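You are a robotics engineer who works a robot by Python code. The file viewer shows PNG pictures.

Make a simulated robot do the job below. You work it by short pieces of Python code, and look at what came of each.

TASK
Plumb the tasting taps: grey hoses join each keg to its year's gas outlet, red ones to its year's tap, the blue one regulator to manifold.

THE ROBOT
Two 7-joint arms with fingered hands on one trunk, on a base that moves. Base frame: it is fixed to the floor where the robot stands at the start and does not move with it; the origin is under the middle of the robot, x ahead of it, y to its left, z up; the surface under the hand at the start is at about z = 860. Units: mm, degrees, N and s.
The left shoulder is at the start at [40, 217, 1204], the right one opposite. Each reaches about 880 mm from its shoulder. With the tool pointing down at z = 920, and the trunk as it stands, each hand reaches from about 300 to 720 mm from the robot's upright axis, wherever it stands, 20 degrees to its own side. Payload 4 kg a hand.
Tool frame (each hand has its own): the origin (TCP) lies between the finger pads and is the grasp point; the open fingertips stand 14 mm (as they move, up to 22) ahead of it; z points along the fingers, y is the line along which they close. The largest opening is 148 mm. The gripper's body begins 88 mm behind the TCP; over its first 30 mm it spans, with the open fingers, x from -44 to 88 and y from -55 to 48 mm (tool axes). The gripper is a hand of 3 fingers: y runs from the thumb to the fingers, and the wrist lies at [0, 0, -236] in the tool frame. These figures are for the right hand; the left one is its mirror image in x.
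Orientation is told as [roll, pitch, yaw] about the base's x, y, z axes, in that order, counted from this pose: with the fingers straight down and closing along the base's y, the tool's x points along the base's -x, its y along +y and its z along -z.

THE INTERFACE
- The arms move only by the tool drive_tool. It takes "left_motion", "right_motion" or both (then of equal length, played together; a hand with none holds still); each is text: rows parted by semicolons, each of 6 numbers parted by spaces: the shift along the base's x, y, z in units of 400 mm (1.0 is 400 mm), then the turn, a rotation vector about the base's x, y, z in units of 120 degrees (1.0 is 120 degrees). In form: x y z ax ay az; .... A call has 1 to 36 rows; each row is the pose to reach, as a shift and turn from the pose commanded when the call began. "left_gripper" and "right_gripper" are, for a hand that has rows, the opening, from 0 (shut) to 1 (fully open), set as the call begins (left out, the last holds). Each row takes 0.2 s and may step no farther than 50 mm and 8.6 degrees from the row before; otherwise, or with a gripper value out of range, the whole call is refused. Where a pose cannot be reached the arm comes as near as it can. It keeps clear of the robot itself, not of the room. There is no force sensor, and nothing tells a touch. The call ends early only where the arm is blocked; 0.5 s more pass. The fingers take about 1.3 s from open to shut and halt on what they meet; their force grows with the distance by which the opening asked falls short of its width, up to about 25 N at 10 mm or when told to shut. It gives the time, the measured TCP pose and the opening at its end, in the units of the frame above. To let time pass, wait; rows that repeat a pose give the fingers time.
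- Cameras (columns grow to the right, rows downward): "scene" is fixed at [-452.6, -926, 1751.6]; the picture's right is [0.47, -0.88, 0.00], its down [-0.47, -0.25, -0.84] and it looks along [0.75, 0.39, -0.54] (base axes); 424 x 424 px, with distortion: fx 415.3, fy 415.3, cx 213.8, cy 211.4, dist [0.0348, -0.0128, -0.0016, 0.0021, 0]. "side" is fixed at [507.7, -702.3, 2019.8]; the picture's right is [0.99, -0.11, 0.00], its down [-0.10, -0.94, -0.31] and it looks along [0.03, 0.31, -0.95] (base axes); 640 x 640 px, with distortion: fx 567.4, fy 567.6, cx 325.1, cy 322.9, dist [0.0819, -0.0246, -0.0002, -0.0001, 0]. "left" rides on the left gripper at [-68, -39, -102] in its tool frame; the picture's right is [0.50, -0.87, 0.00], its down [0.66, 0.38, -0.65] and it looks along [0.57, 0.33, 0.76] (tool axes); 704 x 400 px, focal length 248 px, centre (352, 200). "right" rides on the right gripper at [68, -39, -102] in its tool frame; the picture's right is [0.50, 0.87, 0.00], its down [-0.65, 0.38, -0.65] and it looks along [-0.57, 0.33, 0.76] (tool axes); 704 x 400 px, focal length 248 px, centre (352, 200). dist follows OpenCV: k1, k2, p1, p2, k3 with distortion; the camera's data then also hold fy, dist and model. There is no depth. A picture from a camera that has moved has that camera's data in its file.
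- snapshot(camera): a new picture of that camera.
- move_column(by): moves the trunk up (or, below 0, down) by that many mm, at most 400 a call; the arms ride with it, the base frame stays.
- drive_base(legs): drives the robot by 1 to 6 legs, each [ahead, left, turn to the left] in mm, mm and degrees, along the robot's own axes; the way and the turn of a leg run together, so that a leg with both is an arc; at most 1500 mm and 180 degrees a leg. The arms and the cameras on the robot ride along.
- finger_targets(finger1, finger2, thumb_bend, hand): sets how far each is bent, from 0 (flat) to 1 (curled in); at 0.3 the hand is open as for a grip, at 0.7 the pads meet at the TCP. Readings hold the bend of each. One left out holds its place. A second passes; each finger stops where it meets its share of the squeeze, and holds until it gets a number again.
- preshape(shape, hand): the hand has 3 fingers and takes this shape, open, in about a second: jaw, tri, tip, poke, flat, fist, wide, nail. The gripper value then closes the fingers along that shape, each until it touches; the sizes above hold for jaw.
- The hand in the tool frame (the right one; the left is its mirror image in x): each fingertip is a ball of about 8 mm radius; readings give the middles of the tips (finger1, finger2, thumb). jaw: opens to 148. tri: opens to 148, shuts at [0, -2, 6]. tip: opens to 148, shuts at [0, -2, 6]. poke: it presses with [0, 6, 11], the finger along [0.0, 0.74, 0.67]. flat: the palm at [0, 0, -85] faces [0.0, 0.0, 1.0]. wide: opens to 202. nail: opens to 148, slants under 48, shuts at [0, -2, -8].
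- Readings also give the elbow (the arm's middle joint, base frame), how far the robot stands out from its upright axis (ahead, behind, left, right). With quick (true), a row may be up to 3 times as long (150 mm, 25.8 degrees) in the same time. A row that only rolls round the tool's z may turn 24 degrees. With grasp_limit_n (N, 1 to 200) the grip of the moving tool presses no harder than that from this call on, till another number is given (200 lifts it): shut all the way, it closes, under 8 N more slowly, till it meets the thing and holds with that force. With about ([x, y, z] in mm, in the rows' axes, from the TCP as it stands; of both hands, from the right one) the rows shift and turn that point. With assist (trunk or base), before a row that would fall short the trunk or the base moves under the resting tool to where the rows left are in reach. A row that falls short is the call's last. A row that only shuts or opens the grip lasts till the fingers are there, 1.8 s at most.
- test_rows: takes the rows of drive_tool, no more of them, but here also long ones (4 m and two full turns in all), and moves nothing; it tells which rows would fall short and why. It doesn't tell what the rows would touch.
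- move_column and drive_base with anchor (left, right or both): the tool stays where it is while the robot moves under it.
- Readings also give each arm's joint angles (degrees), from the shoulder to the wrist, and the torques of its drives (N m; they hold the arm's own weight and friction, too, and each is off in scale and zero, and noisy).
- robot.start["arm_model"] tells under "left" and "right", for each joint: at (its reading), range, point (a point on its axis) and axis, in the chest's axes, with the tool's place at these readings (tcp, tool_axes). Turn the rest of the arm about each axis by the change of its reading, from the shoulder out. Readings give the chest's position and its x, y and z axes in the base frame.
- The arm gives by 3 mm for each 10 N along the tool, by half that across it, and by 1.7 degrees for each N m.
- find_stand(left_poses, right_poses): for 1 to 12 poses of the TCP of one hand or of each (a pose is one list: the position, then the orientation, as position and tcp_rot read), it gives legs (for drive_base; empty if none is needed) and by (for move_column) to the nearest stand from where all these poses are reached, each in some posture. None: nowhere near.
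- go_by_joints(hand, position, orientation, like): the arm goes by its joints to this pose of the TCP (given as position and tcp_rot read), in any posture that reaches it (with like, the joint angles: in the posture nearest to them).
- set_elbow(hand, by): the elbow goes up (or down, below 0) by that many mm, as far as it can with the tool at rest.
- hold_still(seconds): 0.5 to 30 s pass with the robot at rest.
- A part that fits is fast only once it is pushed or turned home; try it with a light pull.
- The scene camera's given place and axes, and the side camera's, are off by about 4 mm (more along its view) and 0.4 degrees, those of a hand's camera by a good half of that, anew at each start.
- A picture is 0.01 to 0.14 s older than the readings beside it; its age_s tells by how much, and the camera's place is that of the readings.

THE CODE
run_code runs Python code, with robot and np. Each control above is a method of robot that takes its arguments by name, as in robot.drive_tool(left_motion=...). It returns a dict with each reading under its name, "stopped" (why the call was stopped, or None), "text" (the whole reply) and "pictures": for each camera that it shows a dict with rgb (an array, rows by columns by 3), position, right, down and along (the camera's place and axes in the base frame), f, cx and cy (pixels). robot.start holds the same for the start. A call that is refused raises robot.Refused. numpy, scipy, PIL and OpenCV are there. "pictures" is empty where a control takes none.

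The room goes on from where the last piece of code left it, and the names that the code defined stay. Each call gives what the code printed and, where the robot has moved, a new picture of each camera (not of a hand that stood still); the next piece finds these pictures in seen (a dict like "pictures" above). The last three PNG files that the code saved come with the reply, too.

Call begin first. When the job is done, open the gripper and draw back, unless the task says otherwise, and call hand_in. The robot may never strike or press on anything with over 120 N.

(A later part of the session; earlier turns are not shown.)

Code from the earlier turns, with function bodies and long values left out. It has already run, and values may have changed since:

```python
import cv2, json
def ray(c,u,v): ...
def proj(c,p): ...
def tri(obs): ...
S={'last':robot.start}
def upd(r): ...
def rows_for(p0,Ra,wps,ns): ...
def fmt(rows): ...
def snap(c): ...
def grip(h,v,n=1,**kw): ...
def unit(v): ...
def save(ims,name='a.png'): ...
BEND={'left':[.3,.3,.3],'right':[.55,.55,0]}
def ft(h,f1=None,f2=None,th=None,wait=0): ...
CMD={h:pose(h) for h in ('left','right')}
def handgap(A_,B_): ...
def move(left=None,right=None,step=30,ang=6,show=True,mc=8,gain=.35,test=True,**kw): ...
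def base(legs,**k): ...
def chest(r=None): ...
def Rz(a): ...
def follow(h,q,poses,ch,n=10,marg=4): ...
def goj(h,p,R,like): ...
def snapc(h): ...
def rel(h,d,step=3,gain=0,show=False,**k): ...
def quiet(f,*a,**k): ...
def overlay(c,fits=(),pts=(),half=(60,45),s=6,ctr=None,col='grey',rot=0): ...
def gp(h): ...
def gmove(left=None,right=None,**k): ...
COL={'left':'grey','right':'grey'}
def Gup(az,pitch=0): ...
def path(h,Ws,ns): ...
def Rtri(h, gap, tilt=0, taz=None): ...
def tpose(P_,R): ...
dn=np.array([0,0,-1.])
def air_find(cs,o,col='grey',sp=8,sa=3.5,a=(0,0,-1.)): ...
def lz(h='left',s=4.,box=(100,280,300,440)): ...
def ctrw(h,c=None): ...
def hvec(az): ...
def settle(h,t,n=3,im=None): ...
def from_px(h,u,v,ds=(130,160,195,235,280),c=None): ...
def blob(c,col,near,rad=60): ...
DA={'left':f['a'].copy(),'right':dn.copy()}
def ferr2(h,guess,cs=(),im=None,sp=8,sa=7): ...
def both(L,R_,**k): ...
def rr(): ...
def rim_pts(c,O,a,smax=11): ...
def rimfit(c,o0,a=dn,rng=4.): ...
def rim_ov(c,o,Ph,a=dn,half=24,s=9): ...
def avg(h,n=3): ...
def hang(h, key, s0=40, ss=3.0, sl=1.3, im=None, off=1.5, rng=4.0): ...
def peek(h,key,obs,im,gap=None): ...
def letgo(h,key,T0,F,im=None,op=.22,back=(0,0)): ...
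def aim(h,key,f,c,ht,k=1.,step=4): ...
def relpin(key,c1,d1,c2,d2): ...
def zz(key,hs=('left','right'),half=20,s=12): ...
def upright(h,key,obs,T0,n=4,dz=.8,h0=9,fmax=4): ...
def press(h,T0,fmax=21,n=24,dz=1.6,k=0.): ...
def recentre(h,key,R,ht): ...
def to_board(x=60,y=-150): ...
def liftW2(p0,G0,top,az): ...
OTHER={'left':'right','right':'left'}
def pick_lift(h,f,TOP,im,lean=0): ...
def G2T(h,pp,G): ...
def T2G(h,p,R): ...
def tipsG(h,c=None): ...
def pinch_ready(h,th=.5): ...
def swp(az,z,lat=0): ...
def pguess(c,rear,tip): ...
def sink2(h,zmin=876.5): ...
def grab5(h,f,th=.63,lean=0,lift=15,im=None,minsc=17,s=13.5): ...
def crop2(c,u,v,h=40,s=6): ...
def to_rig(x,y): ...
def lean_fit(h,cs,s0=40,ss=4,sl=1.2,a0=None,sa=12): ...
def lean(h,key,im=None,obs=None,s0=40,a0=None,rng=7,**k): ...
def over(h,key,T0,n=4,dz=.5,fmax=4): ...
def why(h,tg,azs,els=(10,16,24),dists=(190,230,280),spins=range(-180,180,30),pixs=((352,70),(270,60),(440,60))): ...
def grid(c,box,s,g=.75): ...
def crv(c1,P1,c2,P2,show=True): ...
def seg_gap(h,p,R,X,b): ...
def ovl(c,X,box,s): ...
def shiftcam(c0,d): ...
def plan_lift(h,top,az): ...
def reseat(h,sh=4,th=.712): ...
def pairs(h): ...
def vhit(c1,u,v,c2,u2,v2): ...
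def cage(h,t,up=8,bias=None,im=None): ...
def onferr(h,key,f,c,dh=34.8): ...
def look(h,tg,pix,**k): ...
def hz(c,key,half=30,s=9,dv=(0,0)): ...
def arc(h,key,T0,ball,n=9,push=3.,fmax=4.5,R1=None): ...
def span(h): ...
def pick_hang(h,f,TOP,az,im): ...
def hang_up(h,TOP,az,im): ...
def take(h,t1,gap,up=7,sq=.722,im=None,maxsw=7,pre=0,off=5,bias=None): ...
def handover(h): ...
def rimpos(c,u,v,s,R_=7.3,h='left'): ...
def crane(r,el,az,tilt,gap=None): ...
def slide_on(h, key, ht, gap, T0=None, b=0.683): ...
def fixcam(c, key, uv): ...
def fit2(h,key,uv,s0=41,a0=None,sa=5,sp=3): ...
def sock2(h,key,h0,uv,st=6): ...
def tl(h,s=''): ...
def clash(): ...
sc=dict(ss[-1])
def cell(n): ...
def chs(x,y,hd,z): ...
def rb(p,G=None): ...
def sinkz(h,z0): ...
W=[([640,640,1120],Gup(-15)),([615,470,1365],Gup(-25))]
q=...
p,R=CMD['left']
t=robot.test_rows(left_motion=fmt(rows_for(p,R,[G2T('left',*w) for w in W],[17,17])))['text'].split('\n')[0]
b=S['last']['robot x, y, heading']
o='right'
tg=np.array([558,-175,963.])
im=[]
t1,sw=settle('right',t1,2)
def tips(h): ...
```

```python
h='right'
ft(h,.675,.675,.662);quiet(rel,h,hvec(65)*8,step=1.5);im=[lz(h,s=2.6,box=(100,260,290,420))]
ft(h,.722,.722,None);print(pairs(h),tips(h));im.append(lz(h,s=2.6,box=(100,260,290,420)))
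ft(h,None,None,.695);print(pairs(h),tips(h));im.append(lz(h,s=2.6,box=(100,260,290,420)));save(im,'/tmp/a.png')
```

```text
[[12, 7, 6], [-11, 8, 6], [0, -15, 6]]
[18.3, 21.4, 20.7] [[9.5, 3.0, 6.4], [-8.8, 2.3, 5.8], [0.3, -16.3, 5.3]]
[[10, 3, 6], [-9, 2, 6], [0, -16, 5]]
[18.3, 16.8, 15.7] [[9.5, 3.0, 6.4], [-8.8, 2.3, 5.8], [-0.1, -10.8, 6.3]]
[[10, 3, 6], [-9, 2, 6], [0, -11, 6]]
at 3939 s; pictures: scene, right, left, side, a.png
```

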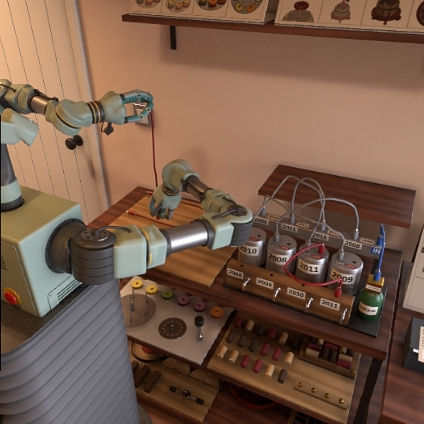

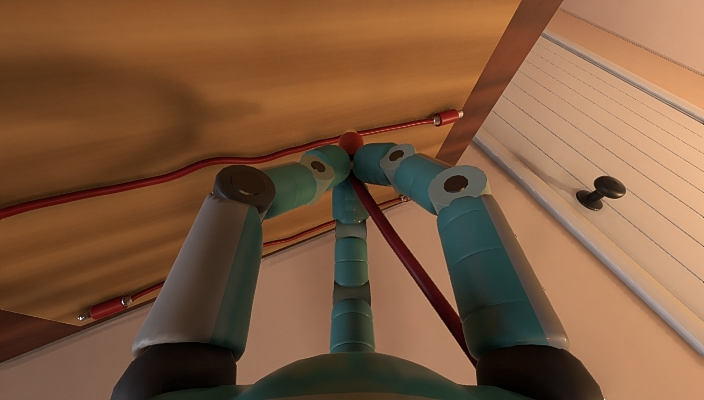

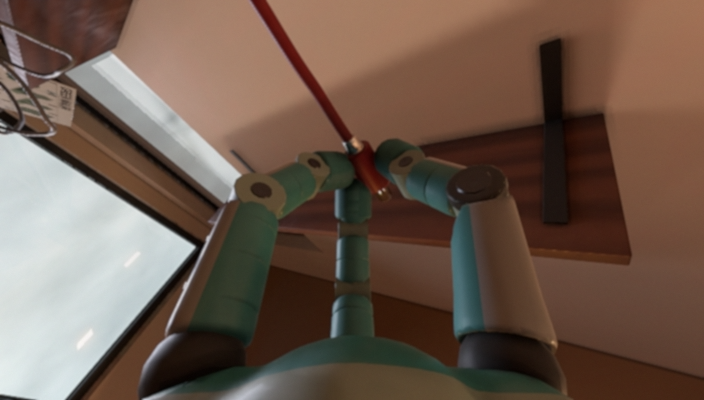

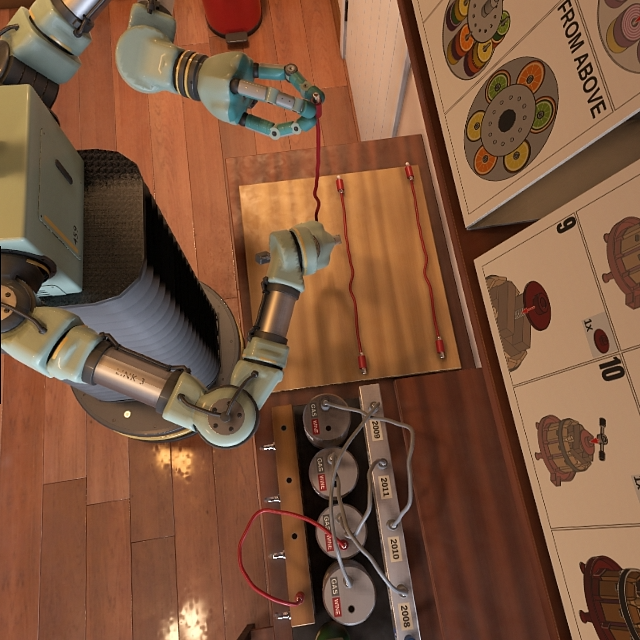

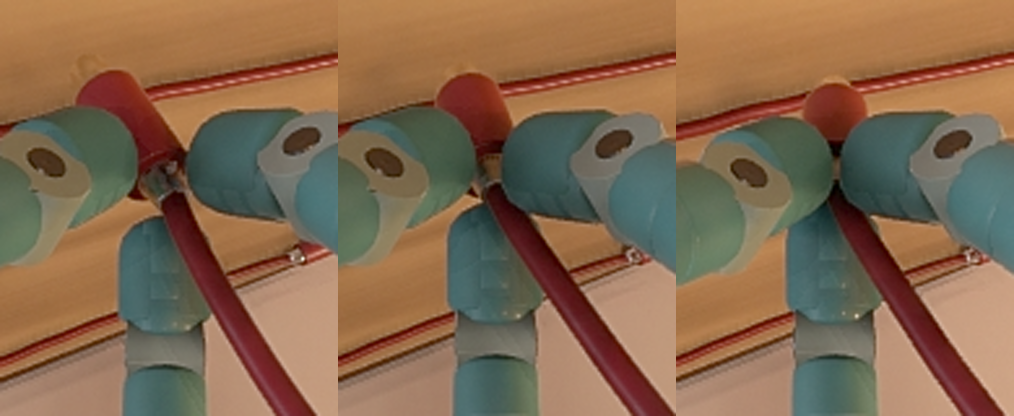

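```python
ft(h,.675,.675,.63);quiet(rel,h,hvec(65)*4+[0,0,1],step=1.5);upd(robot.hold_still(seconds=.5));im=[lz(h,s=2.2,box=(100,260,290,420))]
ft(h,.72,.72,None);print(pairs(h),tips(h));im.append(lz(h,s=2.2,box=(100,260,290,420)))
if pairs(h)[0]<16.5:
    for th in (.655,.67,.683,.693):
        ft(h,None,None,th);print(th,pairs(h),tips(h))
        if pairs(h)[0]>15.8: break
im.append(lz(h,s=2.2,box=(100,260,290,420)));save(im,'/tmp/a.png')
```

```text
[[12, 7, 6], [-12, 7, 6], [0, -21, 7]]
[16.8, 25.3, 26.4] [[8.2, 2.4, 4.4], [-8.5, 3.5, 5.4], [0.1, -21.4, 7.2]]
[[8, 2, 4], [-8, 4, 5], [0, -21, 7]]
[[8, 2, 4], [-8, 4, 5], [0, -21, 7]]
at 3942 s; pictures: scene, right, left, side, a.png
```

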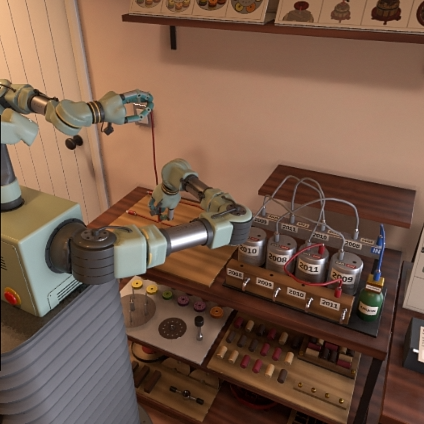

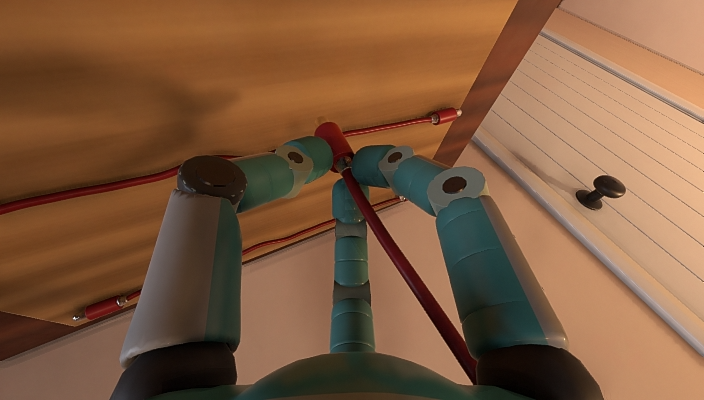

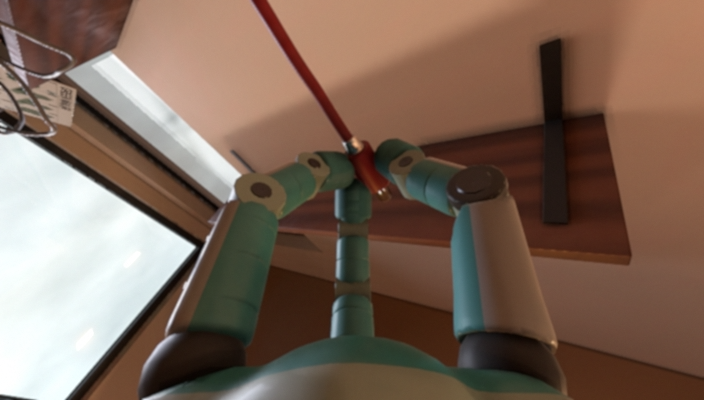

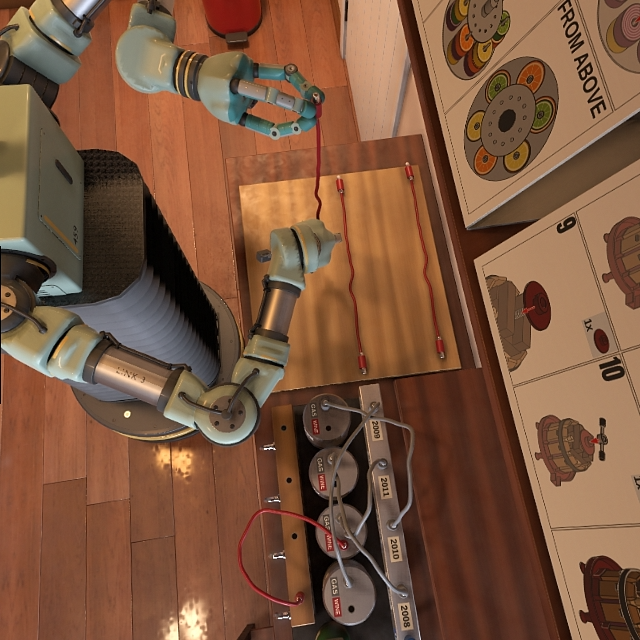

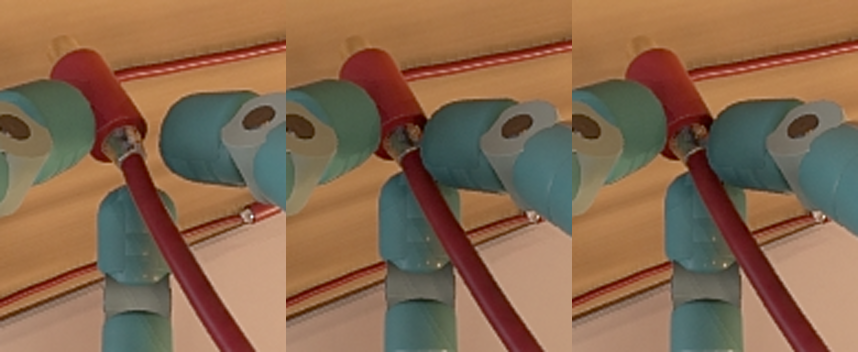

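```python
for th in (.665,.683,.695):
    ft(h,None,None,th);print(th,pairs(h),tips(h))
save(lz(h,s=3,box=(100,260,290,420)),'/tmp/a.png')
```

```text
0.665 [16.8, 18.2, 19.8] [[8.2, 2.4, 4.4], [-8.5, 3.5, 5.4], [0.6, -14.1, 6.0]]
0.683 [15.3, 18.0, 18.7] [[7.6, 4.1, 5.3], [-7.7, 4.4, 4.8], [0.4, -12.4, 6.0]]
0.695 [15.6, 18.4, 17.6] [[7.9, 4.8, 5.4], [-7.7, 4.4, 4.8], [-0.4, -11.5, 6.9]]
[[8, 5, 5], [-8, 4, 5], [0, -12, 7]]
at 3945 s; pictures: scene, right, left, side, a.png
```

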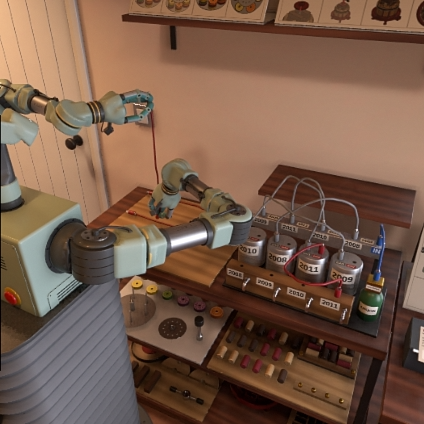

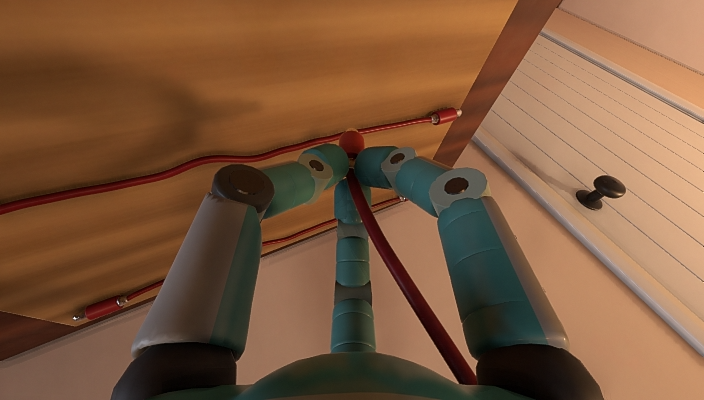

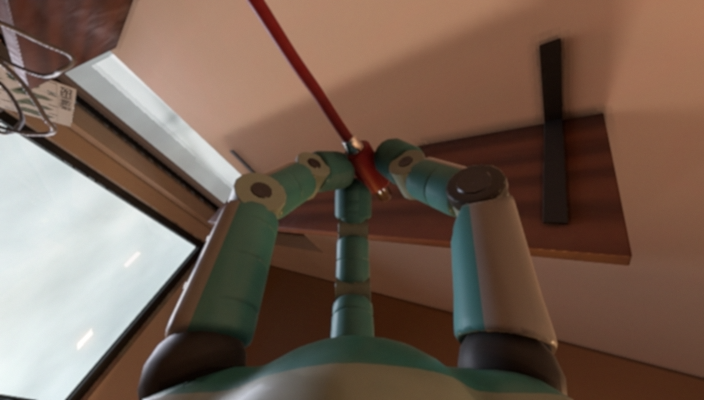

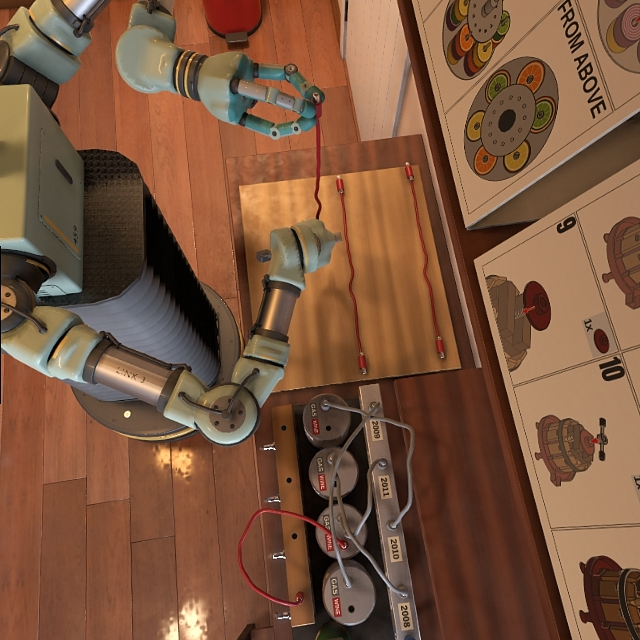

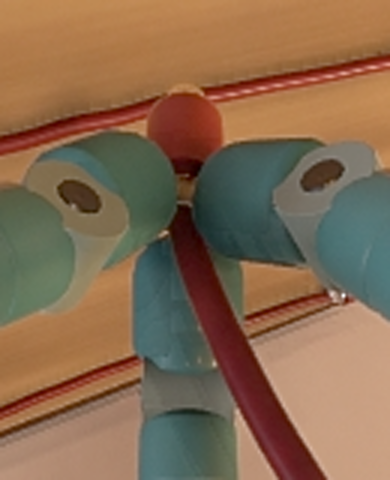

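```python
def handover1(h):
    o=OTHER[h];sg=1 if h=='right' else -1;by=S['last']['robot x, y, heading'][1];bx=S['last']['robot x, y, heading'][0]-25
    C1=tpose([570+bx,by-sg*120,1262],Rtri(h,72*sg,32));P1=G2T(o,[612+bx,by+sg*125,1290],Gup(-25*sg)@Rz(-70*sg));P2=G2T(o,[600+bx,by+sg*30,1100],Gup(-25*sg)@Rz(-130*sg))
    print(follow(o,S['last'][o+'_joint angles'],[P1,P2],None))
    both(*((P1,C1) if h=='right' else (C1,P1)),step=12,ang=4,mc=None);print(pairs(h),span(o));move(**{o:P2},step=10,ang=4,show=False);print(pairs(h),span(o))
handover1('right')
save([lz('right',s=3,box=(100,260,290,420)),lz('left',s=3,box=(100,260,290,420))],'/tmp/a.png')
```

```text
(array([ 51.19,  31.78, -59.03, 130.48,  13.69, -73.58, 120.98]), np.float64(0.015466905156261269))
[15.6, 18.4, 17.6] 25.25
[15.6, 18.4, 17.6] 25.25
[[8, 5, 5], [-8, 4, 5], [0, -12, 7]]
[[-7, 4, 4], [7, 2, 5], [0, -22, 8]]
at 3957 s; pictures: scene, right, left, side, a.png
```

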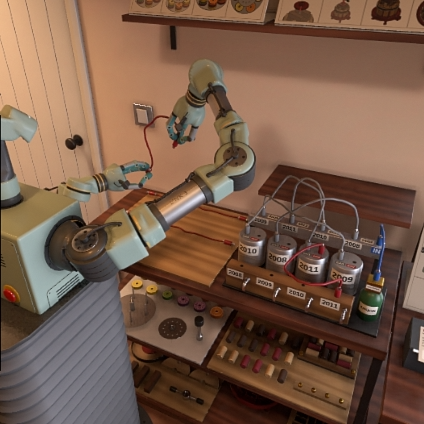

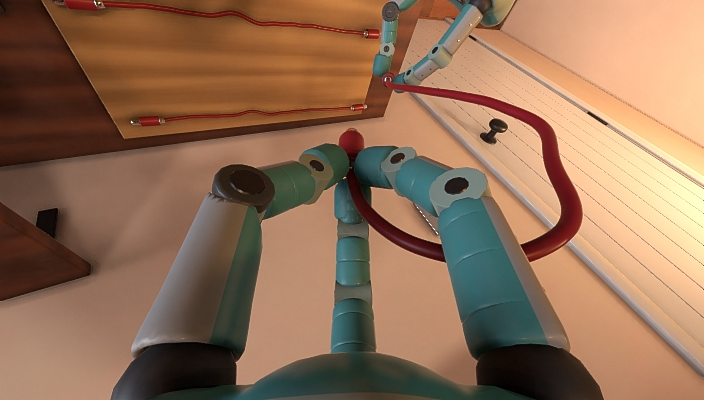

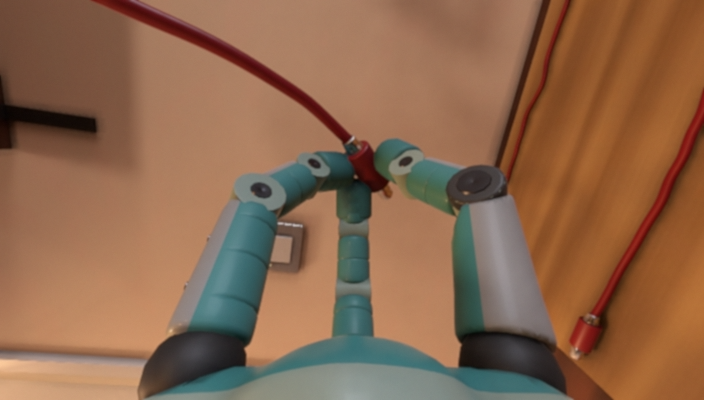

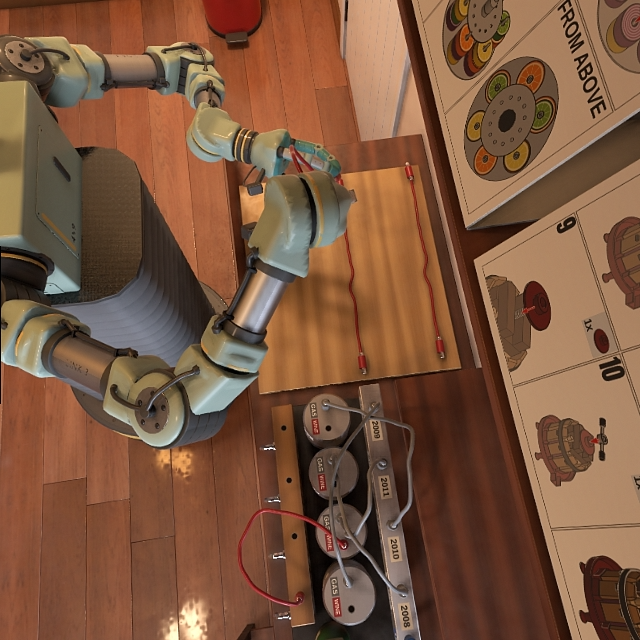

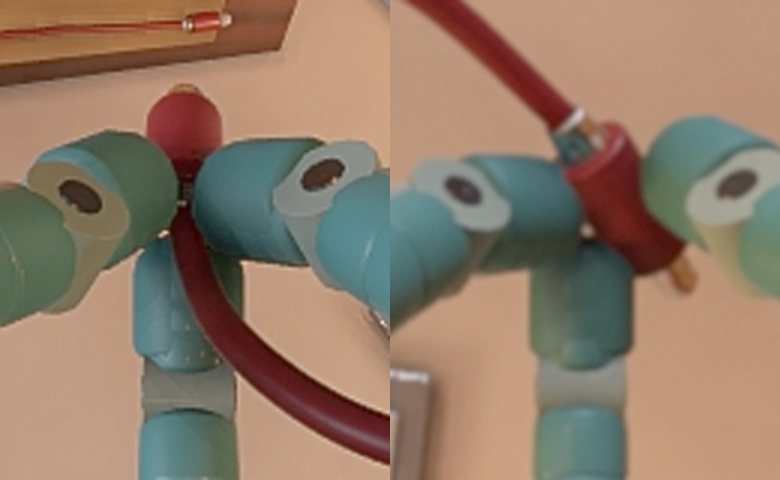

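```python
def handover2(h):
    o=OTHER[h];sg=1 if h=='right' else -1;by=S['last']['robot x, y, heading'][1];bx=S['last']['robot x, y, heading'][0]-25
    try: gmove(**{o:([580+bx,by+sg*5,1035],None)},step=8,show=False)
    except RuntimeError as e: print('no lower',str(e)[:200])
    ft(o,.5,.5,.45);BEND[o]=[.5,.5,.45];quiet(rel,o,-CMD[o][1][:,2]*50+[0,sg*60,0],step=10);grip(o,.5);BEND[o]=[.51]*3;print(pairs(h))
    im=[cv2.resize(snapc(o)['rgb'],None,fx=.8,fy=.8)]
    p,R=tpose([540+bx,by+sg*150,1060],Rtri(o,-75*sg,32));goj(o,p,R,[85,45,-75,102,125,-90,10]);print(pairs(h));return im
im=handover2('right');COL['left']='red'
for i in range(2):
    upd(robot.hold_still(seconds=.5));c=snapc('left');im.append(cv2.resize(c['rgb'][20:300,200:520],None,fx=1.3,fy=1.3))
save(im,'/tmp/a.png');print(ctrw('left'),ctrw('right'))
```

```text
[15.1, 18.4, 17.7]
plan [ 87.  48. -72. 104. 129. -90.   7.] 0.0
left [ 519.6    3.8 1064.4] [  31.9   -0.1 -165. ] gap 74.4 q [ 88  49 -72 105 130 -90   7] elb [ 306  324 1191]
[15.1, 18.4, 17.7]
[ 520.21    0.94 1059.11] [ 551.07 -270.18 1264.51]
at 3970 s; pictures: scene, left, side, a.png
```

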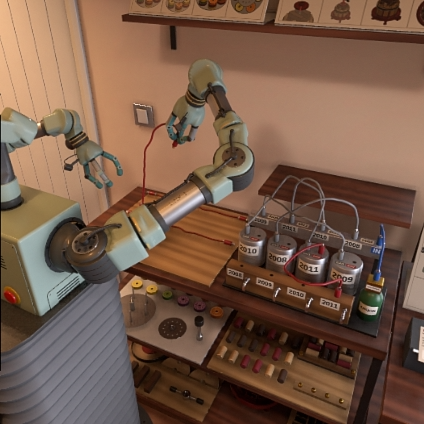

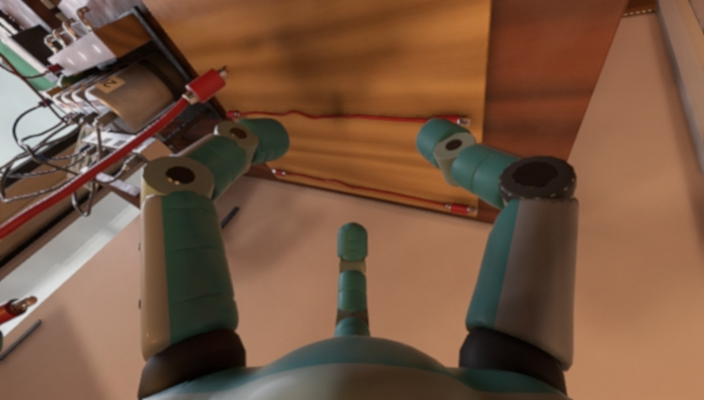

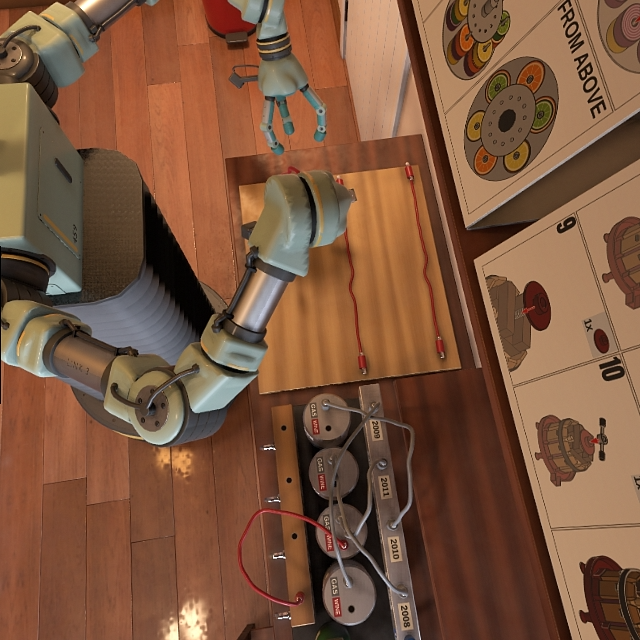

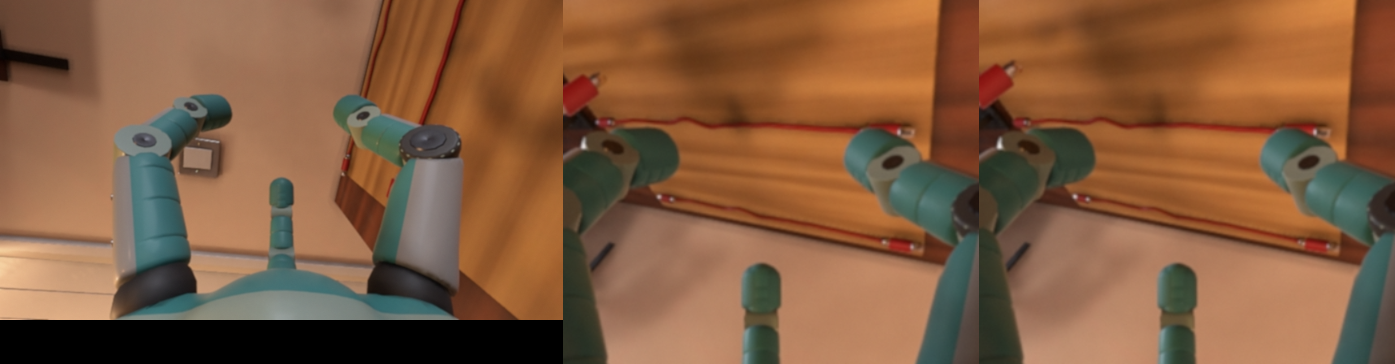

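```python
DA['left']=dn.copy();t1,c=from_px('left',186,98,ds=(200,235,270));gl=-80
move(left=tpose(t1-hvec(gl)*60+[0,0,8],Rtri('left',gl,32)),step=12,show=False)
im=[];t1,f,c=ferr2('left',t1,sp=10,sa=6,im=im)
t1,sw=settle('left',t1,4,im);print(t1,sw);save(im,'/tmp/a.png')
```

```text
from_px [ 490.  -167.9 1033.7] sc 32 D 268
  top [ 499.7 -179.6 1019.3] tool [ 6.9 49.2 63.8] a [ 0.15 -0.12 -0.98] sc 30 t 3978.1
  top [ 499.  -179.3 1018.6] tool [ 6.3 48.4 64.2] a [ 0.18 -0.14 -0.97] sc 31 t 3978.1
  top [ 499.7 -179.8 1018.8] tool [ 6.7 49.  64.5] a [ 0.17 -0.14 -0.98] sc 31 t 3978.6
  top [ 499.9 -180.5 1017.9] tool [ 6.8 49.2 65.6] a [ 0.17 -0.14 -0.98] sc 31 t 3979.1
  top [ 499.7 -179.4 1019.5] tool [ 6.8 49.1 63.8] a [ 0.14 -0.14 -0.98] sc 31 t 3979.6
[ 499.56 -179.75 1018.7 ] [0.85 1.23 1.51]
at 3980 s; pictures: scene, left, side, a.png
```

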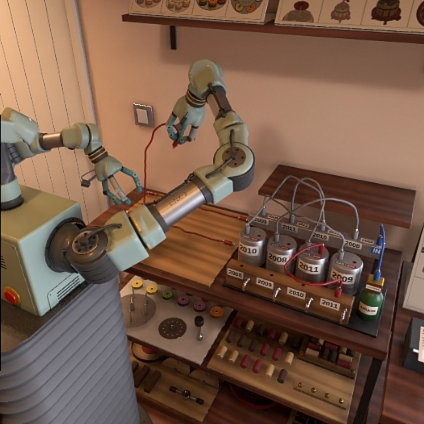

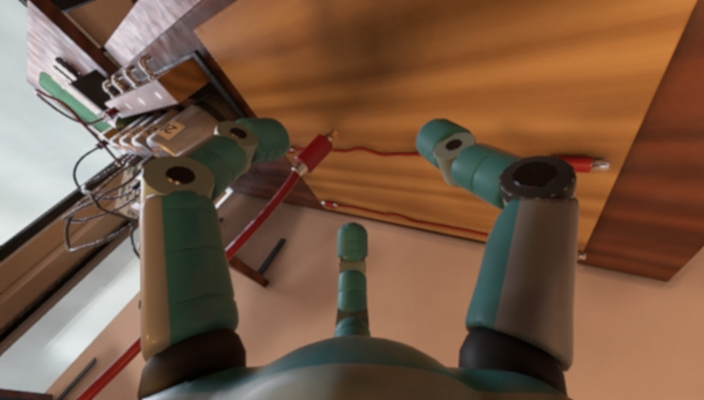

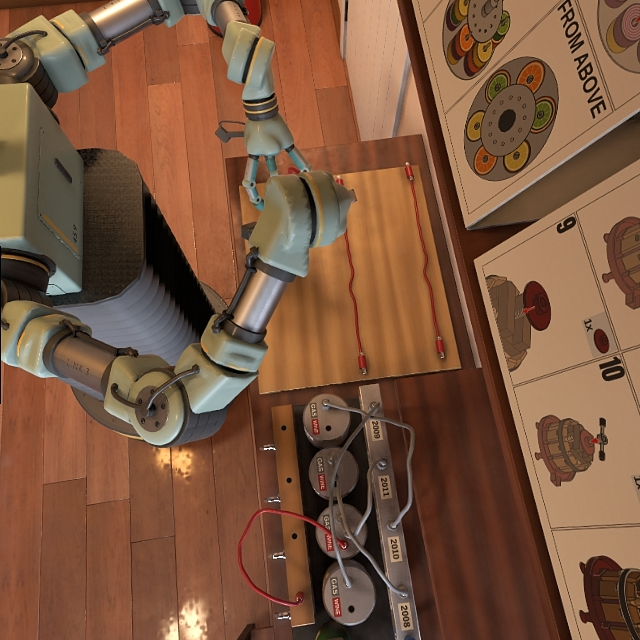

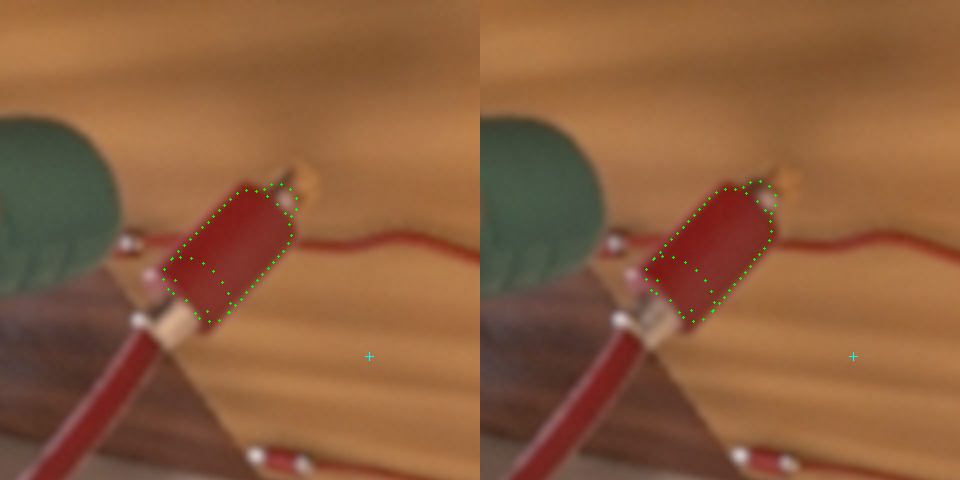

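```python
im=[];DA['left']=dn.copy();t1,c=from_px('left',296,173.5,ds=(150,165,180,195));t1,f,c=ferr2('left',t1,sp=3,sa=5,im=im)
t1,sw=settle('left',t1,3,im);print(t1,sw);save(im,'/tmp/a.png')
```

```text
from_px [ 498.4 -178.3 1022.2] sc 29 D 204
  top [ 498.3 -178.1 1022.1] tool [ 5.6 49.2 60.8] a [ 0.1  -0.08 -0.99] sc 30 t 3979.6
  top [ 498.2 -178.2 1020.3] tool [ 5.6 48.4 62.3] a [ 0.16 -0.14 -0.98] sc 31 t 3979.6
  top [ 499.1 -179.1 1019.2] tool [ 6.2 48.6 63.7] a [ 0.16 -0.14 -0.98] sc 31 t 3980.2
  top [ 499.1 -179.2 1018.9] tool [ 6.3 48.6 64. ] a [ 0.16 -0.15 -0.98] sc 31 t 3980.7
[ 498.81 -178.81 1019.5 ] [0.85 0.97 1.38]
at 3981 s; pictures: scene, side, a.png
```

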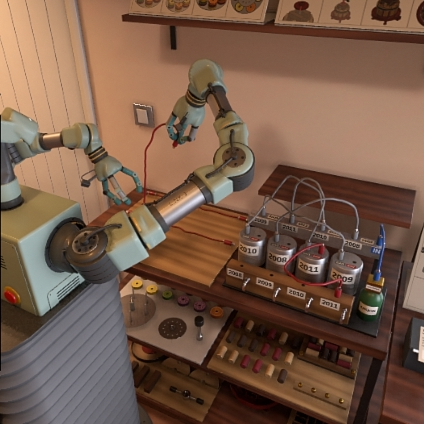

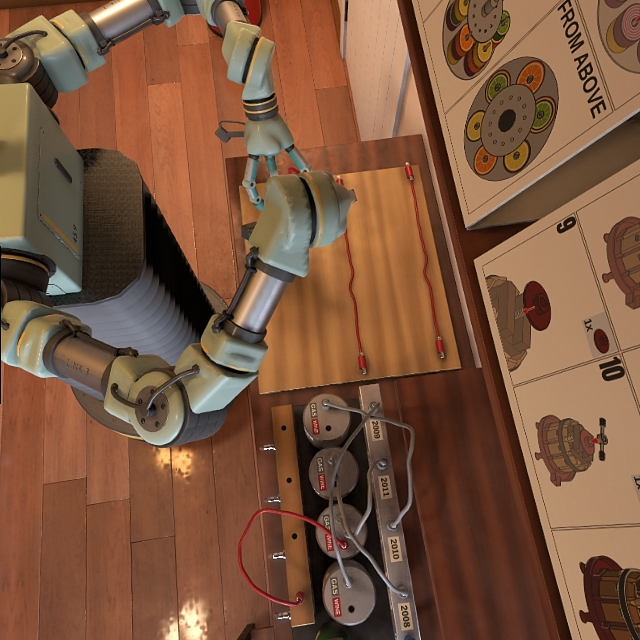

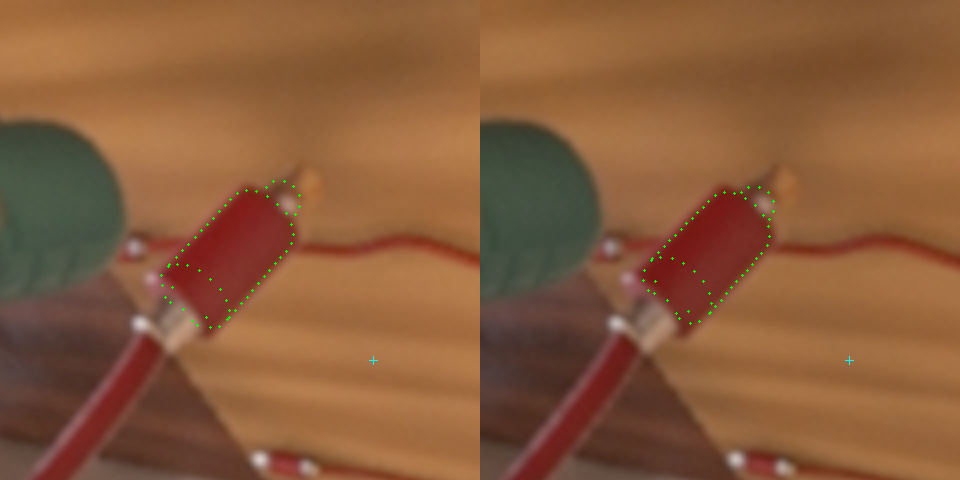

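```python
c=snapc('left');o_,d_=ray(c,296,173.5);best=None
for D in (180,192,204):
    for a0 in ([0,.3,-1],[-.2,.45,-1]):
        a0=unit(a0);f=air_find([c],o_+d_*D+a0*33.7,'red',sp=4,sa=5,a=a0);print(D,f['sc'].round(1),f['a'].round(2),(f['o']-f['a']*33.7).round(1))
        if best is None or f['sc']>best['sc']: best=f
f=best;t1=f['o']-f['a']*33.7;DA['left']=f['a'];sc=snap('scene')
save([overlay(c,[f],half=(45,45),s=5,col='red'),overlay(sc,[f],half=(30,30),s=8,col='red')],'/tmp/a.png')
```

```text
Traceback (most recent call last):
  File "code543", line 4, in <module>
    a0=unit(a0);f=air_find([c],o_+d_*D+a0*33.7,'red',sp=4,sa=5,a=a0);print(D,f['sc'].round(1),f['a'].round(2),(f['o']-f['a']*33.7).round(1))
                                                                             ^^^^^^^^^^^^^
AttributeError: 'float' object has no attribute 'round'
at 3981 s; pictures: none, as the robot has not moved
```

```python
best=None
for D in (180,192,204):
    for a0 in ([0,.3,-1],[-.2,.45,-1]):
        a0=unit(a0);f=air_find([c],o_+d_*D+a0*33.7,'red',sp=4,sa=5,a=a0);print(D,round(f['sc'],1),f['a'].round(2),(f['o']-f['a']*33.7).round(1))
        if best is None or f['sc']>best['sc']: best=f
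f=best;t1=f['o']-f['a']*33.7;DA['left']=f['a'];sc=snap('scene')
save([overlay(c,[f],half=(45,45),s=5,col='red'),overlay(sc,[f],half=(30,30),s=8,col='red')],'/tmp/a.png')
```

```text
180 28.2 [-0.    0.22 -0.97] [ 491.6 -172.2 1032.1]
180 26.1 [-0.13  0.28 -0.95] [ 496.1 -175.5 1030.1]
192 29.8 [-0.02  0.25 -0.97] [ 494.6 -176.  1029.5]
192 30.0 [-0.17  0.45 -0.88] [ 500.2 -183.3 1023.4]
204 30.1 [-0.11  0.42 -0.9 ] [ 502.8 -188.8 1020.2]
204 31.6 [-0.17  0.44 -0.88] [ 502.4 -186.4 1021.3]
at 3981 s; pictures: a.png
```

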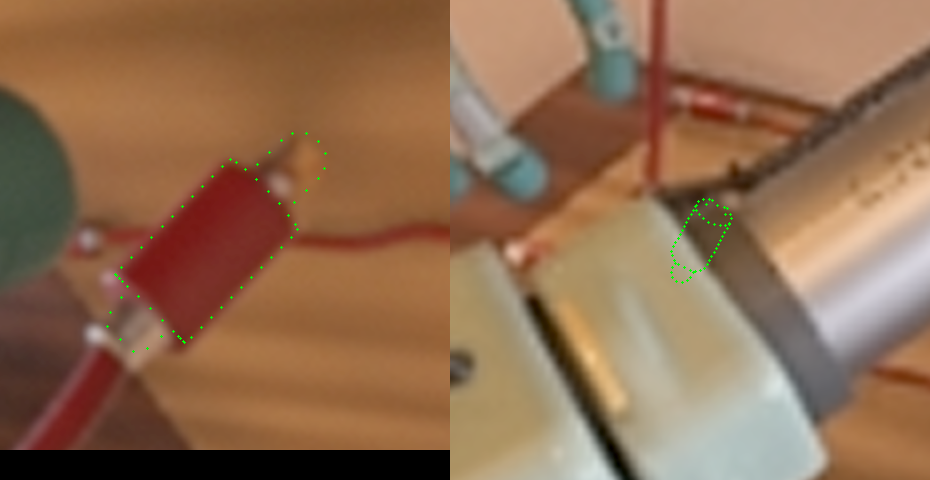

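```python
c1=snapc('left');p0=ctrw('left')
move(left=tpose(p0+[-45,15,-10],Rtri('left',-70,32)),step=10,show=False)
c2=snapc('left');cr=snapc('right')
save([grid(c1,(110,200,270,360),5,g=.8),grid(c2,(110,230,280,400),4,g=.8),grid(cr,(0,120,330,470),3,g=.8)],'/tmp/a.png')
```

```text
at 3982 s; pictures: scene, left, side, a.png
```

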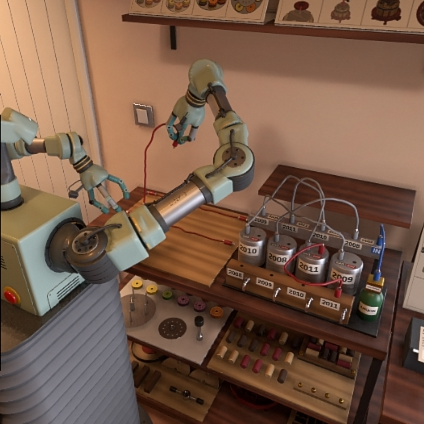

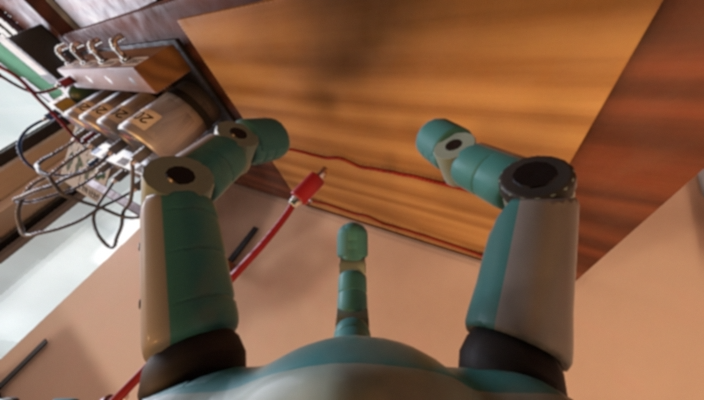

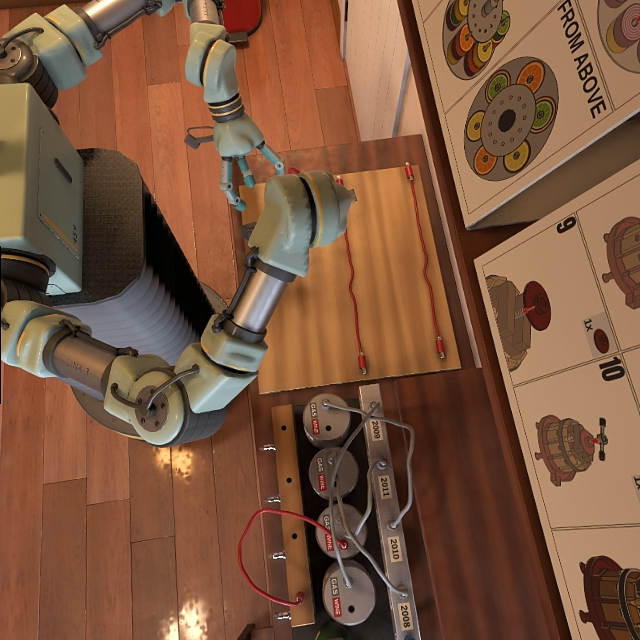

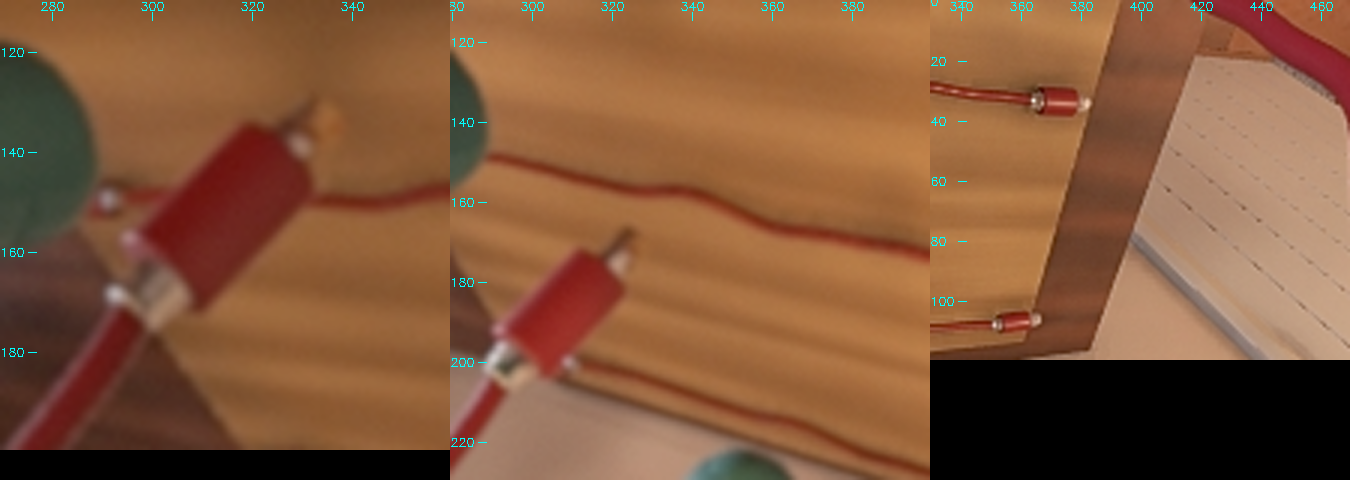

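```python
t1,e1=tri([(c1,296.3,172.3),(c2,291.8,203.6)]);t2,e2_=tri([(c1,326,140),(c2,317.5,175.5)]);print(t1,e1,t2,e2_,unit(t2-t1),np.linalg.norm(t2-t1))
f=air_find([c1,c2],t2,'red',sp=3,sa=5,a=unit(t2-t1));t1=f['o']-f['a']*33.7;print(f['sc'],f['a'],t1,proj(sc,t1))
save([overlay(c1,[f],half=(45,45),s=5,col='red'),overlay(c2,[f],half=(45,45),s=5,col='red'),overlay(sc,[f],half=(30,30),s=7,col='red')],'/tmp/a.png')
```

```text
[ 493.02 -171.4  1032.42] [0.16 0.16] [ 490.73 -164.61  997.84] [0.26 0.26] [-0.06  0.19 -0.98] 35.31457260110514
30.211550880096627 [-0.07  0.19 -0.98] [ 493.34 -171.7  1032.65] [146.82 201.84]
at 3982 s; pictures: a.png
```

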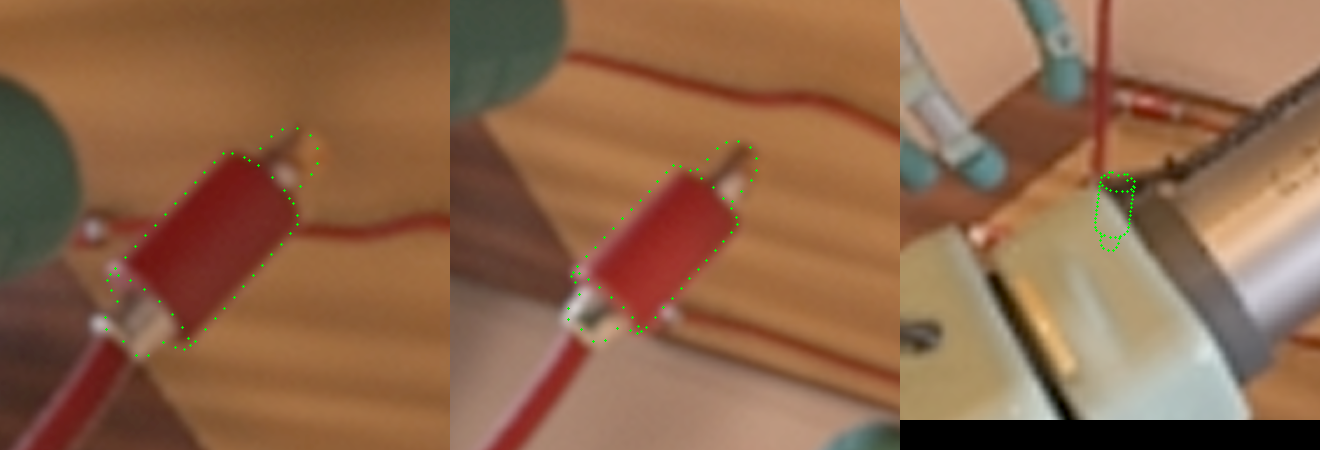

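```python
def aim2(h,t1,a,up,y0):
    R=CMD[h][1];return t1-a*up-R[:,1]*y0
def vclose(h,im=None):
    ft(h,.66,.66,.63)
    if im is not None: im.append(lz(h,s=2.2,box=(100,260,290,420)))
    ft(h,.685,.685,None);ft(h,.72,.72,None);print(pairs(h),tips(h))
    if im is not None: im.append(lz(h,s=2.2,box=(100,260,290,420)))
    if pairs(h)[0]>17.4: print('  hose on the line');return False
    for th in (.665,.683,.695): ft(h,None,None,th)
    print('  ',pairs(h),tips(h));BEND[h]=[.68]*3
    if im is not None: im.append(lz(h,s=2.2,box=(100,260,290,420)))
    return True
h='left';DA[h]=f['a'];RL=Rtri(h,gl,28)
move(left=tpose(t1-hvec(gl)*45+[0,0,8],RL),step=8,show=False)
move(left=tpose(aim2(h,t1,DA[h],7,4),RL),step=5,show=False)
im=[];t1,f,c=ferr2(h,t1,cs=[c1,c2],sp=2,sa=3,im=im)
ft(h,.6,.6,.6);im.append(lz(h,s=3,box=(100,260,290,420)));save(im,'/tmp/a.png')
```

```text
top [ 491.1 -170.1 1033.2] tool [-2.6 -2.1 10.1] a [ 0.    0.19 -0.98] sc 30 t 3986.6
[[-23, 13, 6], [22, 14, 6], [0, -26, 6]]
at 3988 s; pictures: scene, left, side, a.png
```

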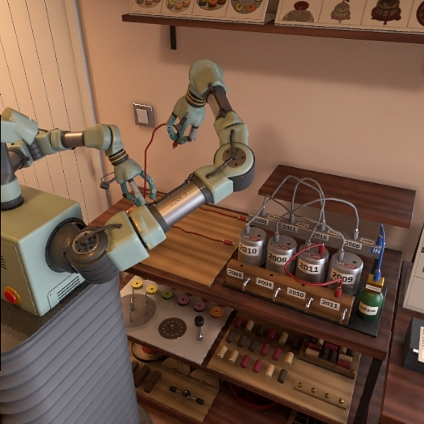

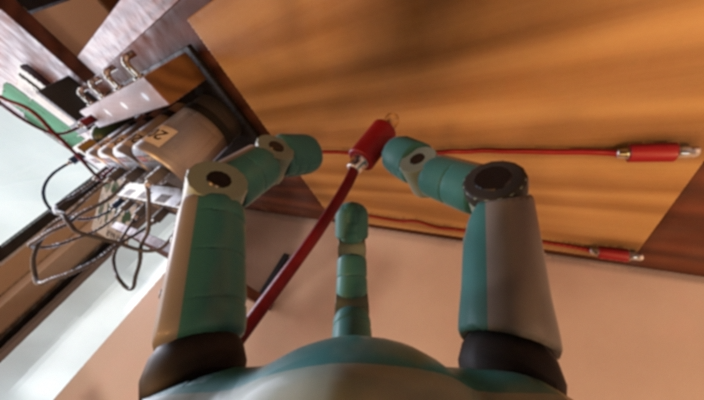

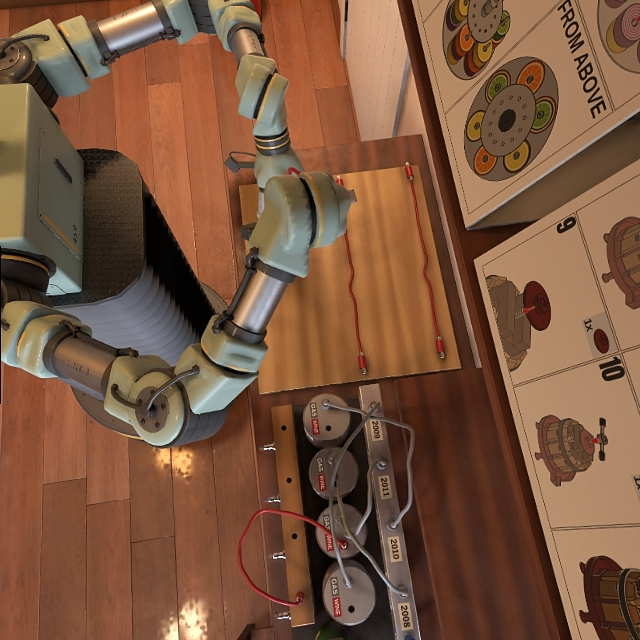

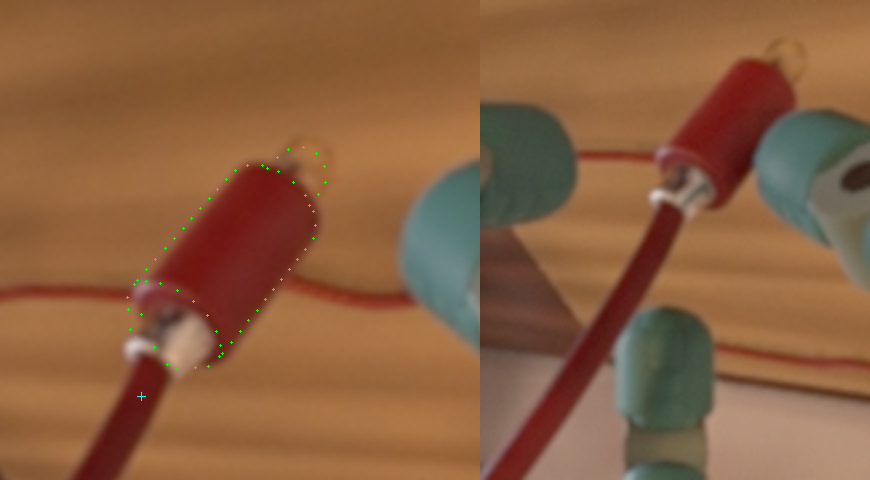

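```python
R=CMD[h][1];quiet(rel,h,R[:,1]*4+R[:,0]*-1-DA[h]*1.5,step=1.5)
def vclose(h,im=None,th0=.625):
    ft(h,.66,.66,th0)
    if im is not None: im.append(lz(h,s=2.2,box=(100,260,290,420)))
    ft(h,.685,.685,None);ft(h,.72,.72,None);print(pairs(h),tips(h))
    if im is not None: im.append(lz(h,s=2.2,box=(100,260,290,420)))
    if pairs(h)[0]>17.4: print('  hose on the line');return False
    for th in (.665,.683,.695): ft(h,None,None,th)
    print('  ',pairs(h),tips(h));BEND[h]=[.68]*3
    if im is not None: im.append(lz(h,s=2.2,box=(100,260,290,420)))
    return True
im=[];vclose(h,im);save(im,'/tmp/a.png')
```

```text
[[-14, 8, 6], [14, 8, 6], [1, -23, 6]]
[13.0, 25.4, 25.1] [[-7.3, 2.2, 4.7], [5.7, 2.6, 4.6], [0.5, -21.9, 6.0]]
[[-7, 2, 5], [6, 3, 5], [0, -22, 6]]
   [11.5, 19.1, 17.8] [[-5.4, 5.4, 5.7], [5.9, 3.5, 5.0], [-0.4, -12.9, 7.6]]
[[-5, 5, 6], [6, 4, 5], [0, -13, 8]]
at 3994 s; pictures: scene, left, side, a.png
```

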